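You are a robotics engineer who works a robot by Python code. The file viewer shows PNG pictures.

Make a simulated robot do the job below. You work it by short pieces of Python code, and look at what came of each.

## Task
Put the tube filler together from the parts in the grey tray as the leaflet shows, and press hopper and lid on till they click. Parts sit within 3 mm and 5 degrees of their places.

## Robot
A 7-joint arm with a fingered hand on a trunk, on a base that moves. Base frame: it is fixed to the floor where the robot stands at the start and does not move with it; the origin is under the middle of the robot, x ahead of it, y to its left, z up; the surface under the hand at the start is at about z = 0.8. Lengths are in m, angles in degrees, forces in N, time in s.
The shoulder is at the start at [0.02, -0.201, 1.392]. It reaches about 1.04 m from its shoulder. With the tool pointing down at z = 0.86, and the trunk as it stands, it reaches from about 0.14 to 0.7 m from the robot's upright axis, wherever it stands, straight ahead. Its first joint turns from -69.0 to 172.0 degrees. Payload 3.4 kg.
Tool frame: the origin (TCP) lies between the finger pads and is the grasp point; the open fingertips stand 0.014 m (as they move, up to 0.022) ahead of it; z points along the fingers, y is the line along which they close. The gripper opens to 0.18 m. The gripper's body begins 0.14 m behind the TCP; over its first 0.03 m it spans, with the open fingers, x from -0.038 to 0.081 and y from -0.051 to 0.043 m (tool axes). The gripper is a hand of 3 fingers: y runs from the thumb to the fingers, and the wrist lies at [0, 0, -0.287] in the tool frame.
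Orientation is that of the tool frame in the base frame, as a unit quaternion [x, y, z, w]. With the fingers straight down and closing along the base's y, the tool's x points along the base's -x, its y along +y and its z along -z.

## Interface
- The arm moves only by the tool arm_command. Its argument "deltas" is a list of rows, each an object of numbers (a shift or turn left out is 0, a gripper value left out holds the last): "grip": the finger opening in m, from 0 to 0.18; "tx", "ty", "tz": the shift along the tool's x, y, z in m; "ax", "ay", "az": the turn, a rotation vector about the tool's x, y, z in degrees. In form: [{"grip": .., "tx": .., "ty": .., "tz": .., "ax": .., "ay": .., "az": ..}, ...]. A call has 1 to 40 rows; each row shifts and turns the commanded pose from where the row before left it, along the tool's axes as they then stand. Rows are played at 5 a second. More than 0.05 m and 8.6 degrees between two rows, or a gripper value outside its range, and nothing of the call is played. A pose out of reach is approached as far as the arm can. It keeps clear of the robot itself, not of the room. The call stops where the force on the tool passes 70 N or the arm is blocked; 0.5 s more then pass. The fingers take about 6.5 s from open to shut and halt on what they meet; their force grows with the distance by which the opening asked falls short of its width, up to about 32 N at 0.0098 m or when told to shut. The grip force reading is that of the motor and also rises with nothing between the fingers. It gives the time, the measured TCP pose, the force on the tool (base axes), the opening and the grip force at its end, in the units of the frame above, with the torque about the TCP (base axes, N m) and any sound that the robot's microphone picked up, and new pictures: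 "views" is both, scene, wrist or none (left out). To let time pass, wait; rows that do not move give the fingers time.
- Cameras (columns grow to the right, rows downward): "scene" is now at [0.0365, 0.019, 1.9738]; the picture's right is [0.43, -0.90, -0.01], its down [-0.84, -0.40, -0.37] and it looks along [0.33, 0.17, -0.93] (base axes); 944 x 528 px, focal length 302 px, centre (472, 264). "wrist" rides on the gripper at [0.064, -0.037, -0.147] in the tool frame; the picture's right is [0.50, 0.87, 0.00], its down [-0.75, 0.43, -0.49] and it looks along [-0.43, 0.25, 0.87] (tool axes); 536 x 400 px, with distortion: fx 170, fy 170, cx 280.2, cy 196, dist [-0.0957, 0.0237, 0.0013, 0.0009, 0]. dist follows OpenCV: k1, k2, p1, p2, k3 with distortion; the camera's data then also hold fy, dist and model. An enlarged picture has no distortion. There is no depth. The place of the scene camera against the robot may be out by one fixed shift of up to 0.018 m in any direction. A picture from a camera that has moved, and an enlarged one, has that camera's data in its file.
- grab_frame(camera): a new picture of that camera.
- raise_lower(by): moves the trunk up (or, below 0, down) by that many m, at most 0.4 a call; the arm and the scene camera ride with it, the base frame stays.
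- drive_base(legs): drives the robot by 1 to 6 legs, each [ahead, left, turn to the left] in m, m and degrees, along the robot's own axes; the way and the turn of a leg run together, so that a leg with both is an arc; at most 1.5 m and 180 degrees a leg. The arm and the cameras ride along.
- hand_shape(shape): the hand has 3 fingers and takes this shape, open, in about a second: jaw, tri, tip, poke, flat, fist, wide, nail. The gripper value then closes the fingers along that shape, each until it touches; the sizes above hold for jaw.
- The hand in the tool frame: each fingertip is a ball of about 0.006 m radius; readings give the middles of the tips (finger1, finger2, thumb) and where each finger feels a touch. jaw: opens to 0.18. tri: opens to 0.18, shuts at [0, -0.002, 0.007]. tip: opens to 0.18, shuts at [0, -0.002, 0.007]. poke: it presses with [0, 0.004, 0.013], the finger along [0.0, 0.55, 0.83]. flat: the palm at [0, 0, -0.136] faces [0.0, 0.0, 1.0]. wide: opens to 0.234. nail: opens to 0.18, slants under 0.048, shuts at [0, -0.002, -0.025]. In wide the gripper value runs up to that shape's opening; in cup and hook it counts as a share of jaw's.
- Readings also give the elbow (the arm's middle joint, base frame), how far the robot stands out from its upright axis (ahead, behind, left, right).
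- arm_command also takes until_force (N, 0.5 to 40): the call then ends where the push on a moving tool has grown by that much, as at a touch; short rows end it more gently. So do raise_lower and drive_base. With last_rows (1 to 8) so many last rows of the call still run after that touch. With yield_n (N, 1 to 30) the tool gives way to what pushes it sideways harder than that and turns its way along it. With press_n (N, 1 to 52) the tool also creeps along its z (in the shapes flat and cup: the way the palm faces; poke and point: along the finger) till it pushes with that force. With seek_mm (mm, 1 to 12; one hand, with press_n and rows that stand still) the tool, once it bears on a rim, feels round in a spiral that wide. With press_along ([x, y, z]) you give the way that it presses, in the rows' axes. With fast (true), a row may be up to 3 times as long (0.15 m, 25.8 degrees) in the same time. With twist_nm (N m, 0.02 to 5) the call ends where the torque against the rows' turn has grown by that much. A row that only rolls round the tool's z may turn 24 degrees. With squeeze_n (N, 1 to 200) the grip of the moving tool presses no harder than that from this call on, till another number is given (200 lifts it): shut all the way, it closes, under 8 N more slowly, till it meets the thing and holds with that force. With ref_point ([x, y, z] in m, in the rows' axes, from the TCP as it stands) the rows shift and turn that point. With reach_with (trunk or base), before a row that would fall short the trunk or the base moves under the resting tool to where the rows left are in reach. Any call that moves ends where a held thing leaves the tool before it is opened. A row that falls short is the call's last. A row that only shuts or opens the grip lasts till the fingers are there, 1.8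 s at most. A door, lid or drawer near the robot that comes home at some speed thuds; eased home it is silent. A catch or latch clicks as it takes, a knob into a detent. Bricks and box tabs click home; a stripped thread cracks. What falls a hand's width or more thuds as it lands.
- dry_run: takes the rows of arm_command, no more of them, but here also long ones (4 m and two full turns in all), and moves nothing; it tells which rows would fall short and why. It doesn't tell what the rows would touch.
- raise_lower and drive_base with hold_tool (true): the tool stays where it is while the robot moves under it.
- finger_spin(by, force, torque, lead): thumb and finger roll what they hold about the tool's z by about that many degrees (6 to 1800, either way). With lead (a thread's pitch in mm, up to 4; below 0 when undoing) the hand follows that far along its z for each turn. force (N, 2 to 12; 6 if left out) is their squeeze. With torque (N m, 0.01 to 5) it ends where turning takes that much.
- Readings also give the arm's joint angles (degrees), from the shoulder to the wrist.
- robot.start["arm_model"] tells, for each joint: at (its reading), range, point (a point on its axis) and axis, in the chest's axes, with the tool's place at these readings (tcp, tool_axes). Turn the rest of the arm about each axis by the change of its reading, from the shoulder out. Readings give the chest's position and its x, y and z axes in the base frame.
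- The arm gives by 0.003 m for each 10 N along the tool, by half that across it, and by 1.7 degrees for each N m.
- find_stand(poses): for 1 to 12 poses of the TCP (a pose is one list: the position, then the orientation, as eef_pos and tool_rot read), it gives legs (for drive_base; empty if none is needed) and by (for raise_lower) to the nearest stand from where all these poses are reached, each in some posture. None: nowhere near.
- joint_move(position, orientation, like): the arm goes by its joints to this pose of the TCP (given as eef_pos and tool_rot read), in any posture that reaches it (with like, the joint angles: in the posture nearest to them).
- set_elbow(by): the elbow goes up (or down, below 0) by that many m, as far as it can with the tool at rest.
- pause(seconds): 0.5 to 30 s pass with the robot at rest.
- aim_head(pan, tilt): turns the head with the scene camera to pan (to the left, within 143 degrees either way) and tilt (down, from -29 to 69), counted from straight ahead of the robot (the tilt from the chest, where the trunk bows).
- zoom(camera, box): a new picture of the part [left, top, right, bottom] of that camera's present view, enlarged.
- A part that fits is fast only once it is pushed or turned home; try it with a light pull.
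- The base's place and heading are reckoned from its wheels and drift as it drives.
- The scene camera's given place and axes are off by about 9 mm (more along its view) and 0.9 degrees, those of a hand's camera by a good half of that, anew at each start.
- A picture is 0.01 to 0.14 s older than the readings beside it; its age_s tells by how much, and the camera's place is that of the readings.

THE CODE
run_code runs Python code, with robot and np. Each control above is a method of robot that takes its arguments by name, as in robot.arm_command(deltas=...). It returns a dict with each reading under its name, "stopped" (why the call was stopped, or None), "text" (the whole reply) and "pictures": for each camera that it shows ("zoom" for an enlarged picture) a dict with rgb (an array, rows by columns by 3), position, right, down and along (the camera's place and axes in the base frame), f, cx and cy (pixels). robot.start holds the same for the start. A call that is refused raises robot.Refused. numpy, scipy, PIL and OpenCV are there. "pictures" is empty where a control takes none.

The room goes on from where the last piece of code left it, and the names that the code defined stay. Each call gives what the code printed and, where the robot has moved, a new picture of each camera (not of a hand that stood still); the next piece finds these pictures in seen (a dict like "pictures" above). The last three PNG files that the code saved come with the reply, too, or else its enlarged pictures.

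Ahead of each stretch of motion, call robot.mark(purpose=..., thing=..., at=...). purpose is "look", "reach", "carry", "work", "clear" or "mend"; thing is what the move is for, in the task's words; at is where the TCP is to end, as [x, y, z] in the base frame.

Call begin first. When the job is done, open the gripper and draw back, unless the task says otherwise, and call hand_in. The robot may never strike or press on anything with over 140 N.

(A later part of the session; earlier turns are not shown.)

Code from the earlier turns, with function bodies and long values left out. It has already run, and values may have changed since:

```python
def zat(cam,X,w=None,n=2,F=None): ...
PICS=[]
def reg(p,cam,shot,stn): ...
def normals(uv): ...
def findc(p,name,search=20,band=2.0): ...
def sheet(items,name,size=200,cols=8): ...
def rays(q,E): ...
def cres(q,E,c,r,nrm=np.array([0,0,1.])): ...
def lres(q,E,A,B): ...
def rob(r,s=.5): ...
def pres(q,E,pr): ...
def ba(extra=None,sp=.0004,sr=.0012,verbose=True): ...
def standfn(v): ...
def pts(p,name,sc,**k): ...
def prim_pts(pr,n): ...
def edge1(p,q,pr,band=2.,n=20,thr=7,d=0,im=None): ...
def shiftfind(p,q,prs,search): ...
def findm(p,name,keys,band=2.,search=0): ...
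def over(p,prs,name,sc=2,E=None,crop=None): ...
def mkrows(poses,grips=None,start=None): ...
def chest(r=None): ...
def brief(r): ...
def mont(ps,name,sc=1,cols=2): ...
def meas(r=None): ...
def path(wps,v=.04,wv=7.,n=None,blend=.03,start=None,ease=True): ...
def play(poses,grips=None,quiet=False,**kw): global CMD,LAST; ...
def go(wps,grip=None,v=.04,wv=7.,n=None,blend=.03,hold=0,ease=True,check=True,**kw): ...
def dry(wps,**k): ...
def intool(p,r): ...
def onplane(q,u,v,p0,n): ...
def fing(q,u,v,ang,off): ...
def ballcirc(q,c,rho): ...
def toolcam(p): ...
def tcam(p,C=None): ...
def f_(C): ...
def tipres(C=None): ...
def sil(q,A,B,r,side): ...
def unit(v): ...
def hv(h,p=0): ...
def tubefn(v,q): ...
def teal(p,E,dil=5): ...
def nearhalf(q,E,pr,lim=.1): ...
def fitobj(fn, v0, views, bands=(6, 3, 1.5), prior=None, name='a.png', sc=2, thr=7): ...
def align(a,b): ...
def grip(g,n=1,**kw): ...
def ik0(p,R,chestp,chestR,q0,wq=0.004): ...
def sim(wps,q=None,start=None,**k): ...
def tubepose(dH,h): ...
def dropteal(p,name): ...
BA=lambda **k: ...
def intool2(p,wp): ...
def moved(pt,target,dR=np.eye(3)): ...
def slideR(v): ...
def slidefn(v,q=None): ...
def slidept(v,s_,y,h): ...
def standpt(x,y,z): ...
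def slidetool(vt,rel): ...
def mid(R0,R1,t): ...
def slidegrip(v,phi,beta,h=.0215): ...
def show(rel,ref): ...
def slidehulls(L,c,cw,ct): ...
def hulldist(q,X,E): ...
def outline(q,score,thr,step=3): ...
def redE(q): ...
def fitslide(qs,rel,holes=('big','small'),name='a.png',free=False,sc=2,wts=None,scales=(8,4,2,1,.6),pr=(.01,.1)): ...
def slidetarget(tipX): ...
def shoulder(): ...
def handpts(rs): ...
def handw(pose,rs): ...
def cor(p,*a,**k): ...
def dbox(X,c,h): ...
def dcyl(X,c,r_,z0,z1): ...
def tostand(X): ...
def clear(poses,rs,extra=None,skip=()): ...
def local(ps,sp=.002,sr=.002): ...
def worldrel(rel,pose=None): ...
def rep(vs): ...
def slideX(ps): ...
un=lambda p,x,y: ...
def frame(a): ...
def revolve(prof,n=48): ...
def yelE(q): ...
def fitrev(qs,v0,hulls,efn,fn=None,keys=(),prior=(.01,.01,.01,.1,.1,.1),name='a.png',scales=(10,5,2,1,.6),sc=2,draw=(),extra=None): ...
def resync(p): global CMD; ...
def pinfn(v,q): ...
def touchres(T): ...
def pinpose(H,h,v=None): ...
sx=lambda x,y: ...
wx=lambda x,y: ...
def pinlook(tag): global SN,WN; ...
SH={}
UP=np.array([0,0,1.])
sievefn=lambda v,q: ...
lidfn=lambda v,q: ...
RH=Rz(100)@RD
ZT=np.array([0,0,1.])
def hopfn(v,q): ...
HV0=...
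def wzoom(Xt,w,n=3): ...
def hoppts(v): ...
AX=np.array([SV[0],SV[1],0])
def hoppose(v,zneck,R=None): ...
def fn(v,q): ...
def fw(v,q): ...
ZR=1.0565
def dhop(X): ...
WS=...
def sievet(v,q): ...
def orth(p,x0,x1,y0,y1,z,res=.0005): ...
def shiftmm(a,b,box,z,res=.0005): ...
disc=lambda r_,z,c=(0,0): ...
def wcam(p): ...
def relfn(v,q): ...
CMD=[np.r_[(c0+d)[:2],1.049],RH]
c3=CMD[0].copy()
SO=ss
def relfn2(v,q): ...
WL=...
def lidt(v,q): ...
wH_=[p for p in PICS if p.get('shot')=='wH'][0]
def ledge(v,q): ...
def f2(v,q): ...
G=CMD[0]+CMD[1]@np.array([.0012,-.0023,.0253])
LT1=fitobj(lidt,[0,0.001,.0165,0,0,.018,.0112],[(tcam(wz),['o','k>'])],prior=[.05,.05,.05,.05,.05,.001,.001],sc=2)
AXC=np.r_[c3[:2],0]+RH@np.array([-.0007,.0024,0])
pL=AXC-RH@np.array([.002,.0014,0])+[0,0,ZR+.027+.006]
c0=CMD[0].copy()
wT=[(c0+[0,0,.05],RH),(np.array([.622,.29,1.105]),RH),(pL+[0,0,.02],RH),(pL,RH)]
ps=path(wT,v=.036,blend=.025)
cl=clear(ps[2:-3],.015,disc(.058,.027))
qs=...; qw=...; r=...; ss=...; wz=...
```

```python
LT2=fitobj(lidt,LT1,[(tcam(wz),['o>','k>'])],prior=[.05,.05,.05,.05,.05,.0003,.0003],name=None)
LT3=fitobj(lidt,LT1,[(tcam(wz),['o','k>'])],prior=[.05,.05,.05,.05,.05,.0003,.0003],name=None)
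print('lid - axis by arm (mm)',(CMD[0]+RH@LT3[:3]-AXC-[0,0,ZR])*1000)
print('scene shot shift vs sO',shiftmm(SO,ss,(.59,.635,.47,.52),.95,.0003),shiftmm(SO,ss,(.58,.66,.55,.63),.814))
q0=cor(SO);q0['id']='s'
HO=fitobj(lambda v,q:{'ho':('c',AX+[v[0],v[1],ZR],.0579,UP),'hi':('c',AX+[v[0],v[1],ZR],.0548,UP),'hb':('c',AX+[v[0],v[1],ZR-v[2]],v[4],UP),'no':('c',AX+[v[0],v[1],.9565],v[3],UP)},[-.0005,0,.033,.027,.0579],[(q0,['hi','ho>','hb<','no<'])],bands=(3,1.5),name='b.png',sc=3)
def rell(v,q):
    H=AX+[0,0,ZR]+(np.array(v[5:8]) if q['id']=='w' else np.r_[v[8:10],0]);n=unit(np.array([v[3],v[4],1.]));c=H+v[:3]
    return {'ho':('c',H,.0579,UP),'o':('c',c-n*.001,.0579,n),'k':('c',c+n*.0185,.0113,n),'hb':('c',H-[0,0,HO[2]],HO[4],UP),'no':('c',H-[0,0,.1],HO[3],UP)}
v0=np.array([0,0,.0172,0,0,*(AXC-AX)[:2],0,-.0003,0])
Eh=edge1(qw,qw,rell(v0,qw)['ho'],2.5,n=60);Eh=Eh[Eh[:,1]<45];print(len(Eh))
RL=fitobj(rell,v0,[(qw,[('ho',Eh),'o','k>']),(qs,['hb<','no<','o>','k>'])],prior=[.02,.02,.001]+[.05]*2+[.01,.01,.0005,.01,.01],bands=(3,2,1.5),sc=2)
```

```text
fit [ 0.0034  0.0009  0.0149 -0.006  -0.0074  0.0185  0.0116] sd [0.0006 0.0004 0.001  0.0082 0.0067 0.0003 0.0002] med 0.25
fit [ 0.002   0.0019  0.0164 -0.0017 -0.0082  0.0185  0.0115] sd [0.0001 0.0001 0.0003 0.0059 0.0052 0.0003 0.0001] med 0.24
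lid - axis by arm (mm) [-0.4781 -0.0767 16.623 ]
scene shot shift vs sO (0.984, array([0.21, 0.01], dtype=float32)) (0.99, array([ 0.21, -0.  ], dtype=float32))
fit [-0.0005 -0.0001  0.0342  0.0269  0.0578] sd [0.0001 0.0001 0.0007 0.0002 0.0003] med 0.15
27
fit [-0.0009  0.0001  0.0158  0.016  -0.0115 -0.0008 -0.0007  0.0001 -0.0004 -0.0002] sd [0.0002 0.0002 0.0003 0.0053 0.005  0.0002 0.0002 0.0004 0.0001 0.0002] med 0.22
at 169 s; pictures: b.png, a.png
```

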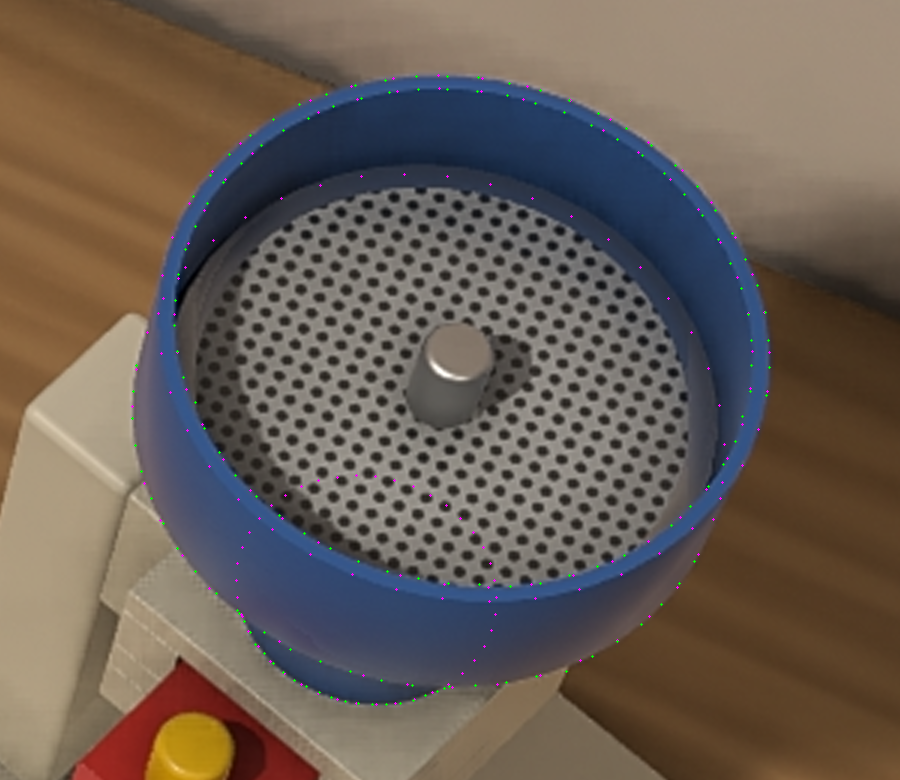

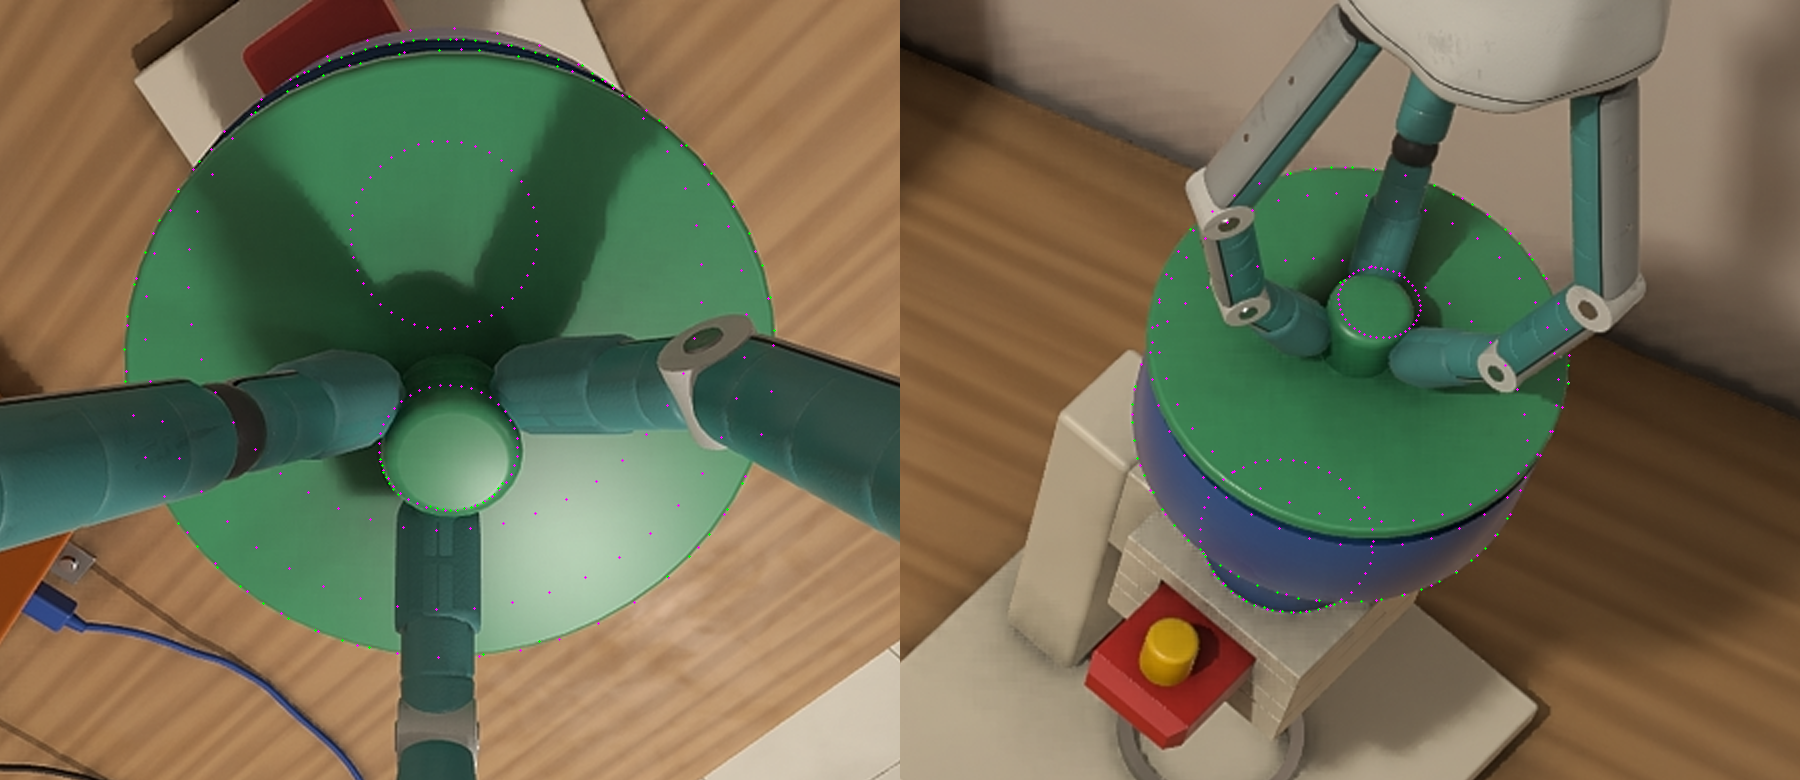

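```python
c0=CMD[0].copy();d=np.array([.0006,0,0])
zs=[.0015,.003,.0045,.006,.0075,.009,.0105,.012,.0135,.015,.0165]
r=play([(c0+d*min(1,(i+1)/2)-[0,0,z],RH) for i,z in enumerate(zs)],until_force=9)
wz=wzoom([0,0,.02],185,4)
ss=reg(zat('scene',[.669,.479,.97],None,4),'scene','sQ',2)
LT4=fitobj(lidt,LT3,[(tcam(wz),['o','k>'])],prior=[.05,.05,.05,.05,.05,.0003,.0003])
mont([ss['rgb'][50:400,300:700]],'b.png',3,1);print(toolcam(wz)[0])
```

```text
time: 171.7
eef_pos: [0.6701, 0.4805, 1.0806]
tool_rot: [0.767, -0.641, -0.001, -0.002]
ft_force: [2.6, -1.1, -1.0]
wrist_torque: [0.0, -0.03, -0.04]
finger_gap: 0.019
finger_force: 10.8
fingertips: [[0.0143, 0.0094, 0.0072], [-0.0127, 0.0082, 0.0067], [-0.0006, -0.0128, 0.0066]]
touch: [[0.0111, 0.0074, 0.0062], [-0.01, 0.0074, 0.0075], [0.0003, -0.0089, 0.0061]]
joint angles: [82.4, 7.1, -73.7, 56.4, -105.1, 98.0, 36.9]
elbow: [0.448, 0.2028, 1.3275]
joints allow a turn about the tool's z of: [140.0, -210.0]
robot x, y, heading: [0.0454, 0.4169, -0.0]
chest position: [0.0511, 0.4142, 1.3709]
stopped in row 11: the force on the tool changed by as much as was asked; the commanded pose now lies on the row's line, as far along as the tool got
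stopped: stopped in row 11: the force on the tool changed by as much as was asked; the commanded pose now lies on the row's line, as far along as the tool got | meas-cmd mm [0. 0. 0.] deg [ 0.25 -0.06  0.23]
fit [ 0.0019  0.0018  0.0157 -0.0024  0.0021  0.0184  0.0114] sd [0.0001 0.0001 0.0003 0.0058 0.0052 0.0003 0.0001] med 0.17
[0.6694 0.4807 1.081 ]
at 172 s; pictures: scene, wrist, a.png, b.png
```

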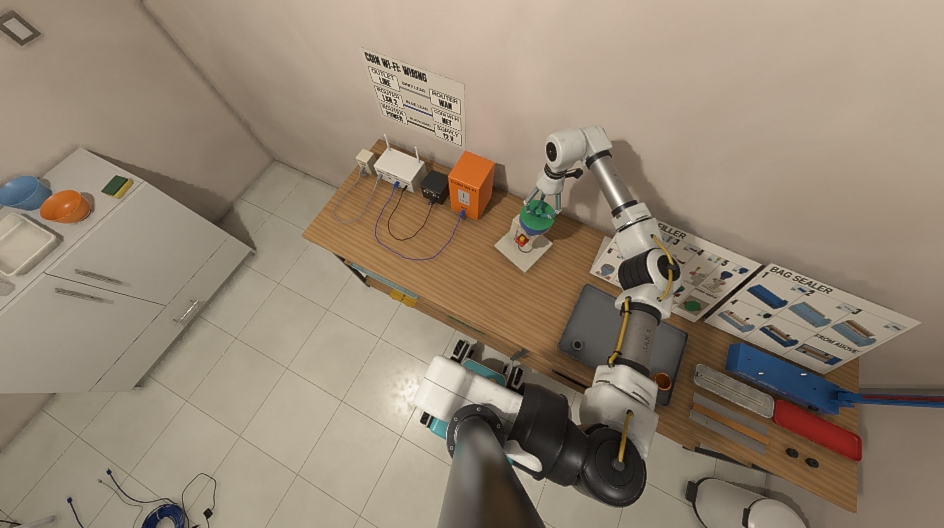

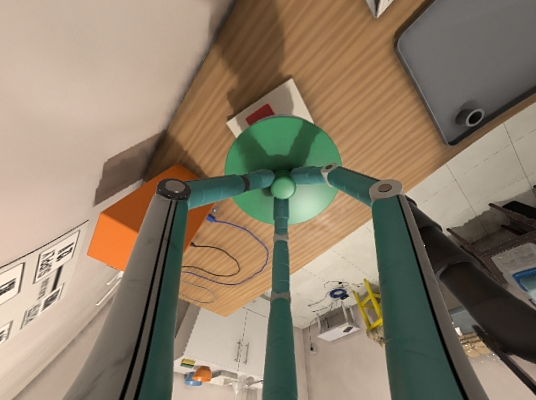

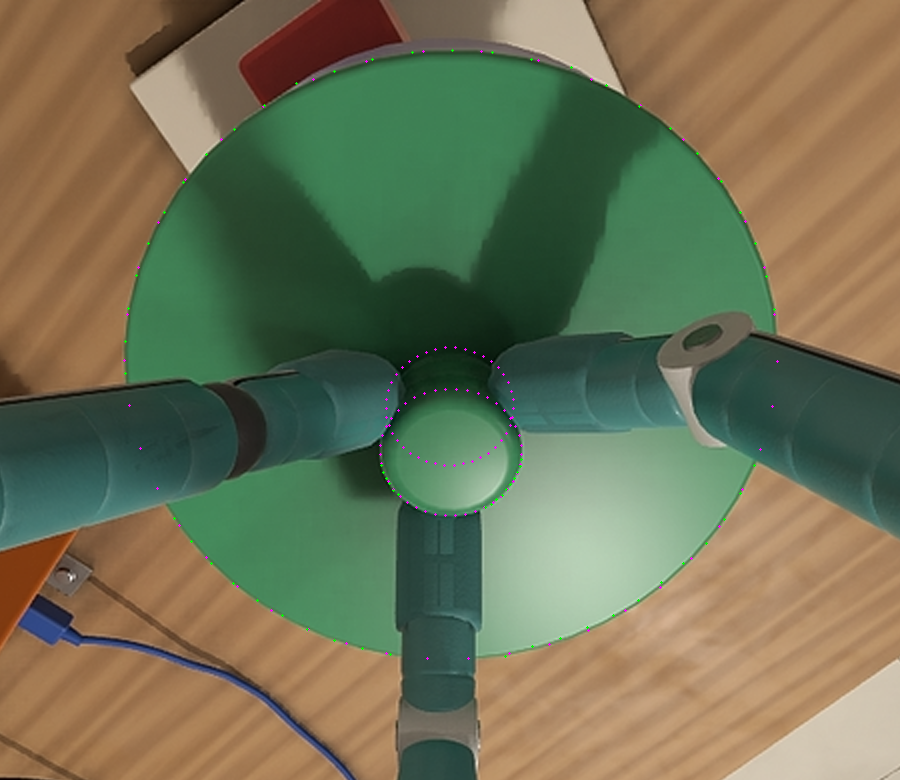

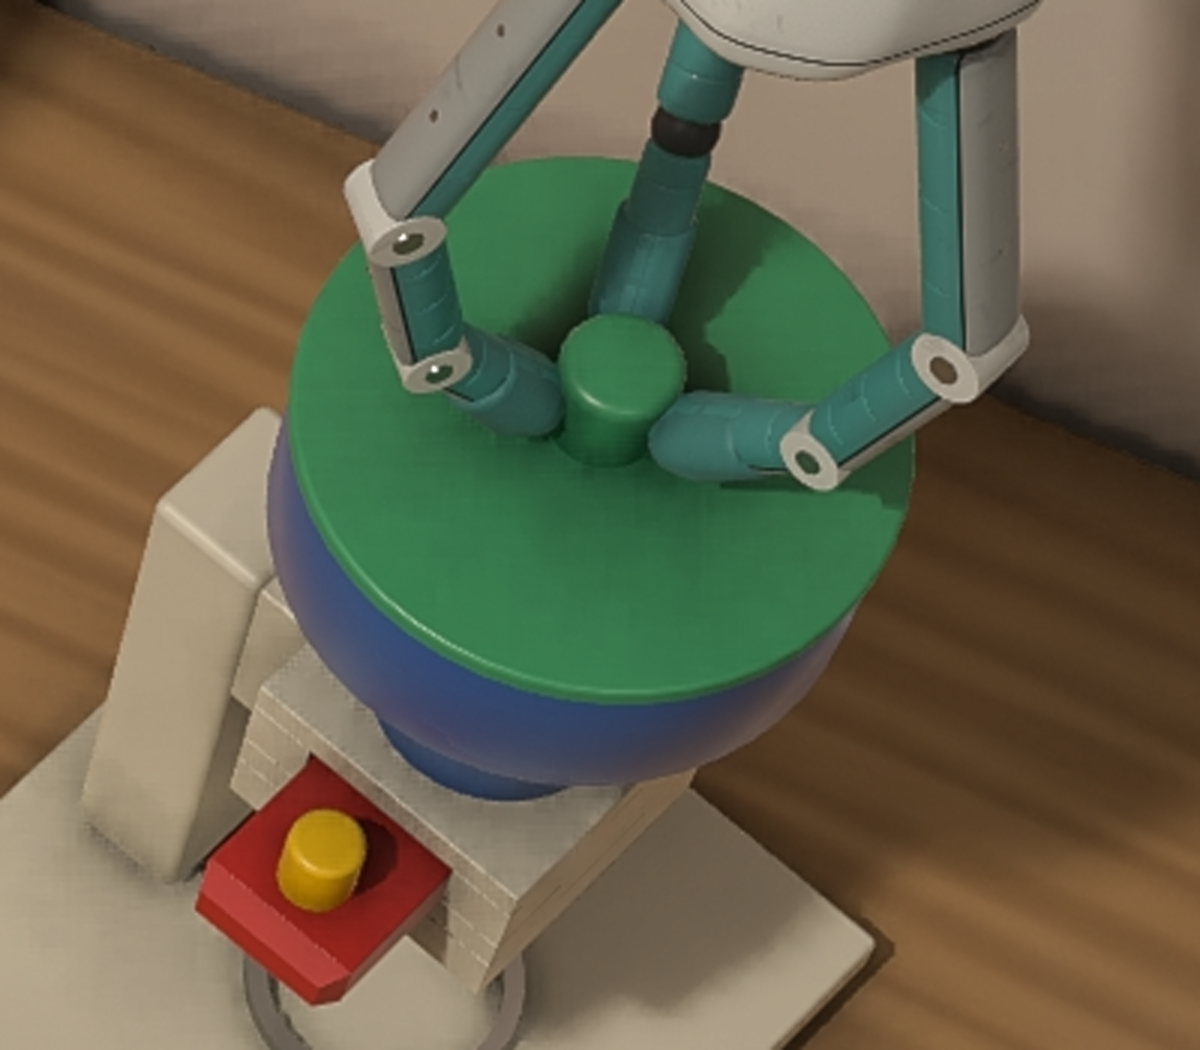

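```python
CMD=[np.r_[(c0+d)[:2],1.0803],RH];c1=CMD[0].copy();d1=np.array([.0003,-.0002,0])
robot.mark(purpose='work',thing='lid',at=(c1-[0,0,.004]).tolist())
r=play([(c1+d1-[0,0,z],RH) for z in (.002,.004,.006,.0075,.009,.0105,.012,.012,.012)],until_force=24)
wz=wzoom([0,0,.02],185,4)
LT5=fitobj(lidt,LT4,[(tcam(wz),['o','k>'])],prior=[.05,.05,.05,.05,.05,.0003,.0003]);print(toolcam(wz)[0])
```

```text
time: 173.7
eef_pos: [0.6709, 0.4808, 1.0785]
tool_rot: [0.767, -0.641, -0.001, -0.004]
ft_force: [3.1, -3.4, 15.9]
mean force: [2.95, -2.57, 15.6]
wrist_torque: [-0.06, 0.0, 0.02]
finger_gap: 0.0199
finger_force: 10.8
fingertips: [[0.0143, 0.0092, 0.0059], [-0.0127, 0.0082, 0.0067], [-0.0006, -0.0128, 0.0066]]
touch: [[0.0111, 0.0068, 0.0062], [-0.0093, 0.0074, 0.0064], [0.0007, -0.009, 0.0059]]
joint angles: [82.1, 6.9, -73.9, 55.8, -105.3, 97.4, 36.6]
elbow: [0.4506, 0.2026, 1.3284]
joints allow a turn about the tool's z of: [140.0, -200.0]
robot x, y, heading: [0.0455, 0.4169, -0.0]
chest position: [0.0494, 0.4124, 1.3716]
heard: snap
stopped: None | meas-cmd mm [ 1.3  0.1 10.2] deg [ 0.42 -0.21  0.23]
fit [ 0.0022  0.0019  0.014  -0.0012  0.0119  0.0184  0.0114] sd [0.0001 0.0001 0.0003 0.0061 0.0054 0.0003 0.0002] med 0.16
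[0.6699 0.481  1.0782]
at 174 s; pictures: scene, wrist, a.png
```

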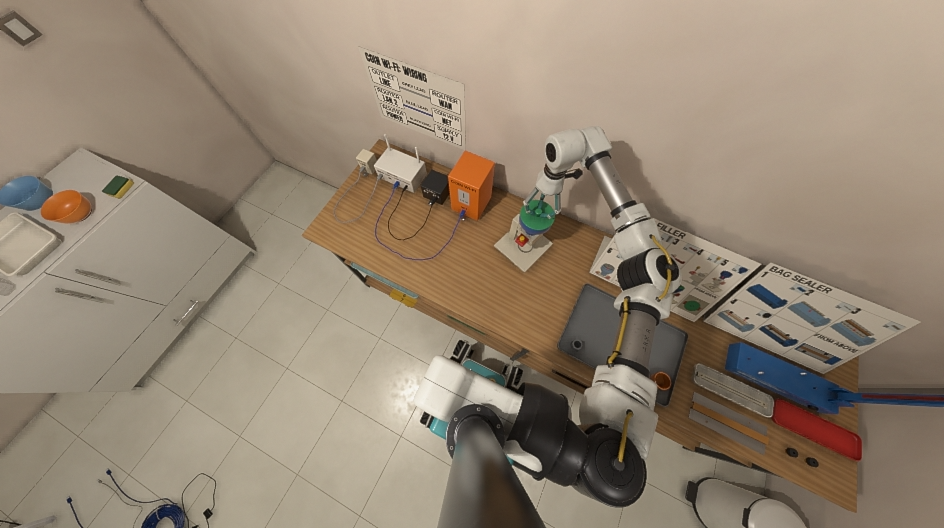

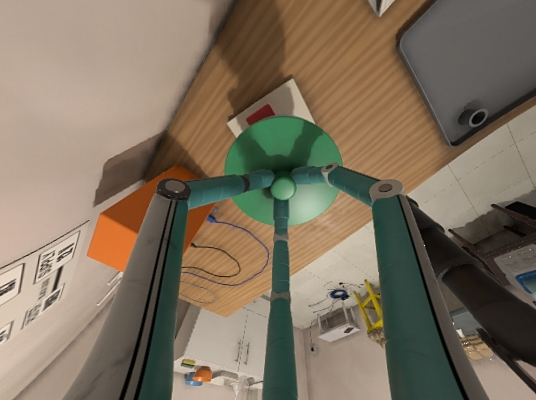

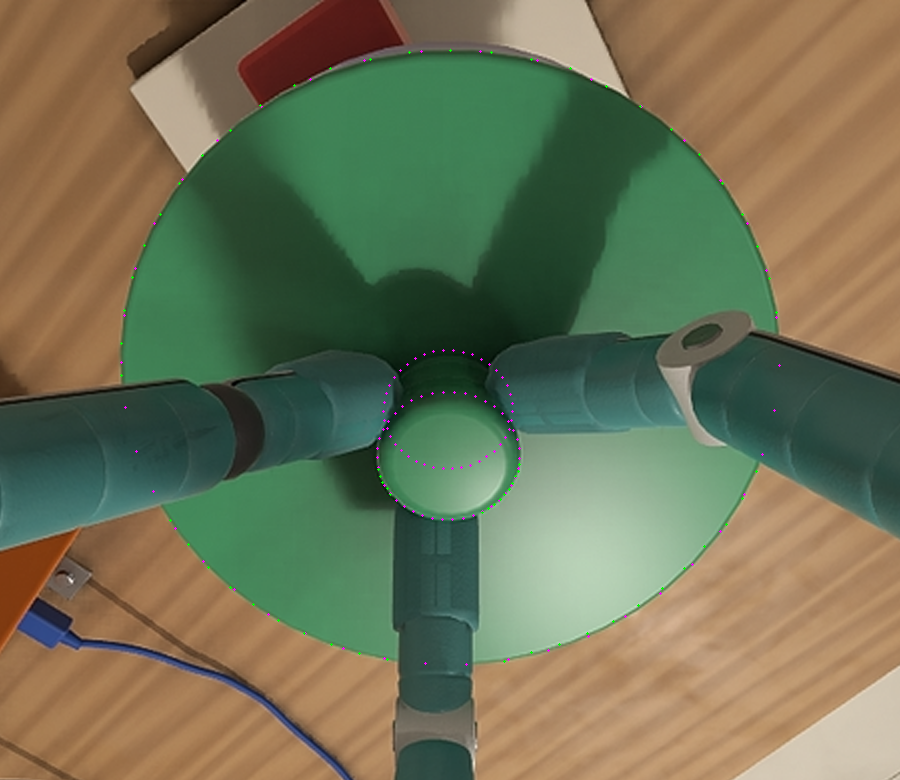

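```python
s1=reg(zat('scene',[.669,.479,.97],None,5),'scene','sR',2)
c2=CMD[0].copy()
robot.mark(purpose='work',thing='lid',at=(c2+[0,0,.0125]).tolist())
r=play([(c2+[0,0,z],RH) for z in (.004,.008,.011,.0125,.0125,.0125,.0125)])
wz=wzoom([0,0,.02],185,4)
LT6=fitobj(lidt,LT5,[(tcam(wz),['o','k>'])],prior=[.05,.05,.05,.05,.05,.0003,.0003],name=None);print(toolcam(wz)[0])
s2=reg(zat('scene',[.669,.479,.97],None,5),'scene','sS',2)
ims=[]
for s_ in (s1,s2):
    sh=shiftmm(SO,s_,(.59,.635,.47,.52),.95,.0003);print(sh)
    H=AX+[HO[0]+sh[1][0]/1000,HO[1]+sh[1][1]/1000,ZR]
    ims.append(over(s_,[('c',H,.0579,UP),('c',H+[0,0,.004],.0579,UP)],None,4,crop=(1540,400,2470,1320)))
mont(ims,'a.png',1,2)
```

```text
time: 175.2
eef_pos: [0.6704, 0.4811, 1.0808]
tool_rot: [0.768, -0.641, -0.001, -0.001]
ft_force: [2.3, -1.0, -3.6]
mean force: [2.41, -1.56, -3.72]
wrist_torque: [-0.01, -0.03, 0.0]
finger_gap: 0.0185
finger_force: 10.5
fingertips: [[0.0156, 0.0085, 0.0066], [-0.0127, 0.0082, 0.0067], [0.0004, -0.0133, 0.007]]
touch: [[0.0111, 0.0087, 0.0068], [-0.0105, 0.0066, 0.0068], [0.0003, -0.0091, 0.007]]
joint angles: [82.4, 7.1, -73.9, 56.4, -105.1, 97.9, 36.9]
elbow: [0.4478, 0.201, 1.3295]
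joints allow a turn about the tool's z of: [140.0, -200.0]
robot x, y, heading: [0.0456, 0.4169, -0.0]
chest position: [0.0529, 0.4139, 1.3714]
stopped: None | meas-cmd mm [0.8 0.4 0. ] deg [0.16 0.01 0.3 ]
fit [ 0.0019  0.0018  0.0163 -0.0013  0.001   0.0184  0.0115] sd [0.0001 0.0001 0.0003 0.0066 0.0047 0.0003 0.0002] med 0.2
[0.6714 0.4809 1.0792]
(0.985, array([-0. , -0.1], dtype=float32))
(0.985, array([ 0.09, -0.04], dtype=float32))
at 175 s; pictures: scene, wrist, a.png
```

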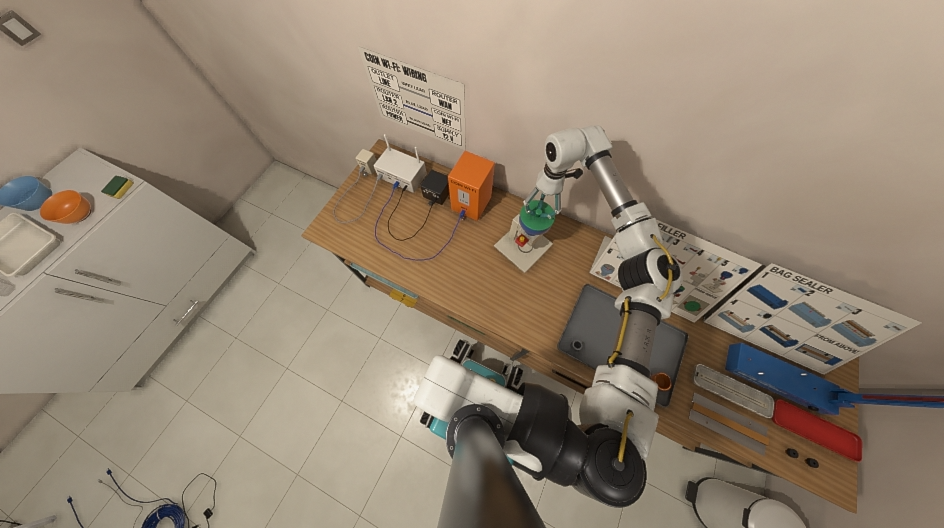

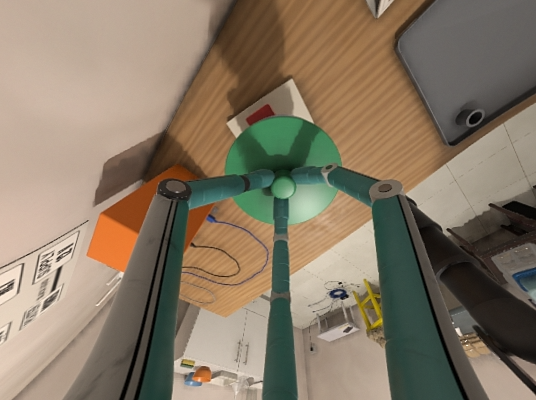

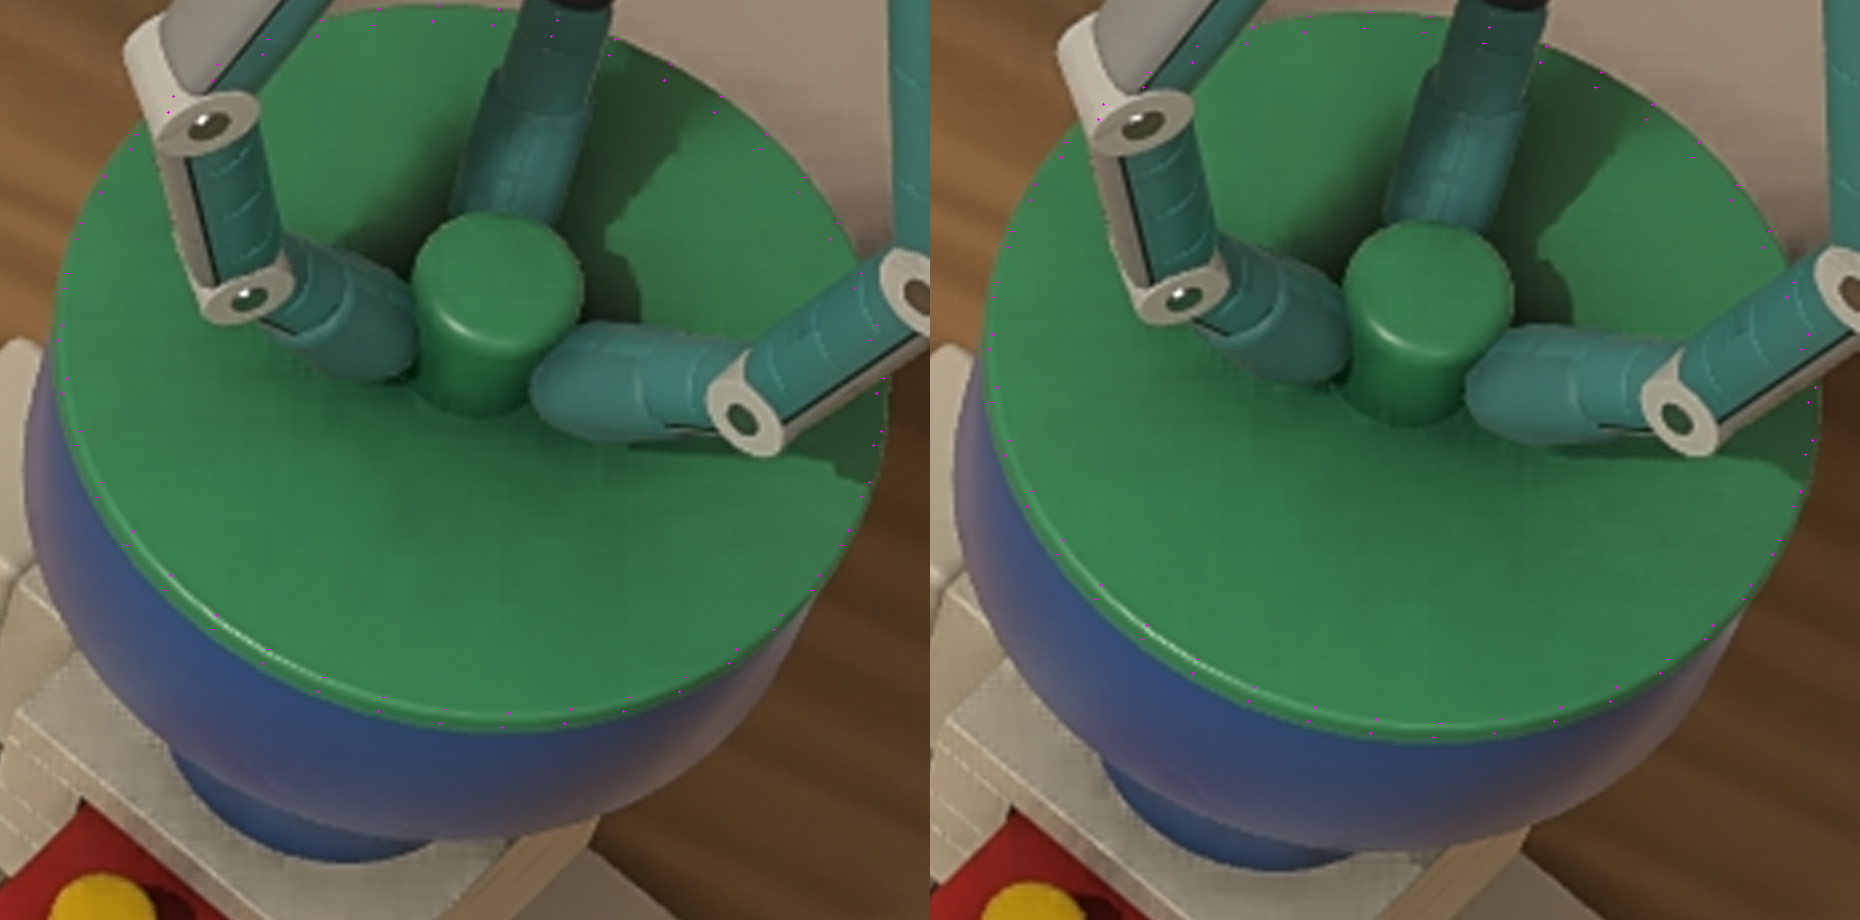

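```python
def cupfn(v,q):
    o=np.array(v[6:9]) if q.get('id')=='a' else (np.array(v[9:12]) if q.get('id')=='b' else 0)
    c=np.array([v[0],v[1],v[2]])+o
    return {'i':('c',c,.0249,UP),'o':('c',c,.028,UP),'b':('c',c-[0,0,v[3]],v[4],UP),'fl':('c',c-[0,0,v[5]],v[12],UP)}
qa=cor(WS['cup']);qa['id']='a';qb_=cor(WL['cup']);qb_['id']='b'
CV=fitobj(cupfn,[.3842,-.136,.8383,.033,.026,.03,0,0,0,0,0,0,.023],[(qa,['i<','o>','b<']),(qb_,['i<','o>','b<']),(cor(SH['cup']),['i<','o>','b<'])],prior=[.005,.005,.001,.005,.005,.005]+[.002]*6+[.003],bands=(9,4,2,1.5),thr=4)
def rn(v,q):
    o=np.array(v[6:9]) if q.get('id')=='a' else (np.array(v[9:12]) if q.get('id')=='b' else np.array(v[12:15]))
    A=AX+o
    return {'ri':('c',A+[0,0,.8196],v[0],UP),'ro':('c',A+[0,0,.8196],v[1],UP),'rb':('c',A+[0,0,v[2]],v[1],UP),'rib':('c',A+[0,0,v[2]],v[3],UP),'nz':('c',A+[0,0,v[4]],v[5],UP)}
qa=cor(WS['stand']);qa['id']='a';qb_=cor(WL['stand']);qb_['id']='b';qc=cor(wH_)
RN=fitobj(rn,[.028,.0321,.8136,.028,.866,.0105]+[0]*9,[(qa,['ri<','ro>','rb<','rib>']),(qb_,['ri<','ro>','rb<','rib>','nz<']),(qc,['ri<','ro>','rb<','rib>'])],prior=[.001,.001,.003,.002,.003,.002]+[.002]*9,bands=(4,2,1.5),thr=3,name='b.png',sc=3)
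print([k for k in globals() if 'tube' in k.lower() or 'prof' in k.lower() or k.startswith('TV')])
```

```text
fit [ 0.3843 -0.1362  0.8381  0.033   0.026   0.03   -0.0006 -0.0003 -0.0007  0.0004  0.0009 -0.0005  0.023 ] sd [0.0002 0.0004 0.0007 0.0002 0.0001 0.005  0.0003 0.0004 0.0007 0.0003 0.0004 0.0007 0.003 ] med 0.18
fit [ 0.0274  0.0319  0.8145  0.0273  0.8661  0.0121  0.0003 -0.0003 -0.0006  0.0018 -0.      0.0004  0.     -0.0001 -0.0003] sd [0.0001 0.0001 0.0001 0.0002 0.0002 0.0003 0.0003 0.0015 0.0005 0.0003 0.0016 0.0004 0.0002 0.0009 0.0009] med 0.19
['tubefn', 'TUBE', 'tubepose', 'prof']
at 175 s; pictures: a.png, b.png
```

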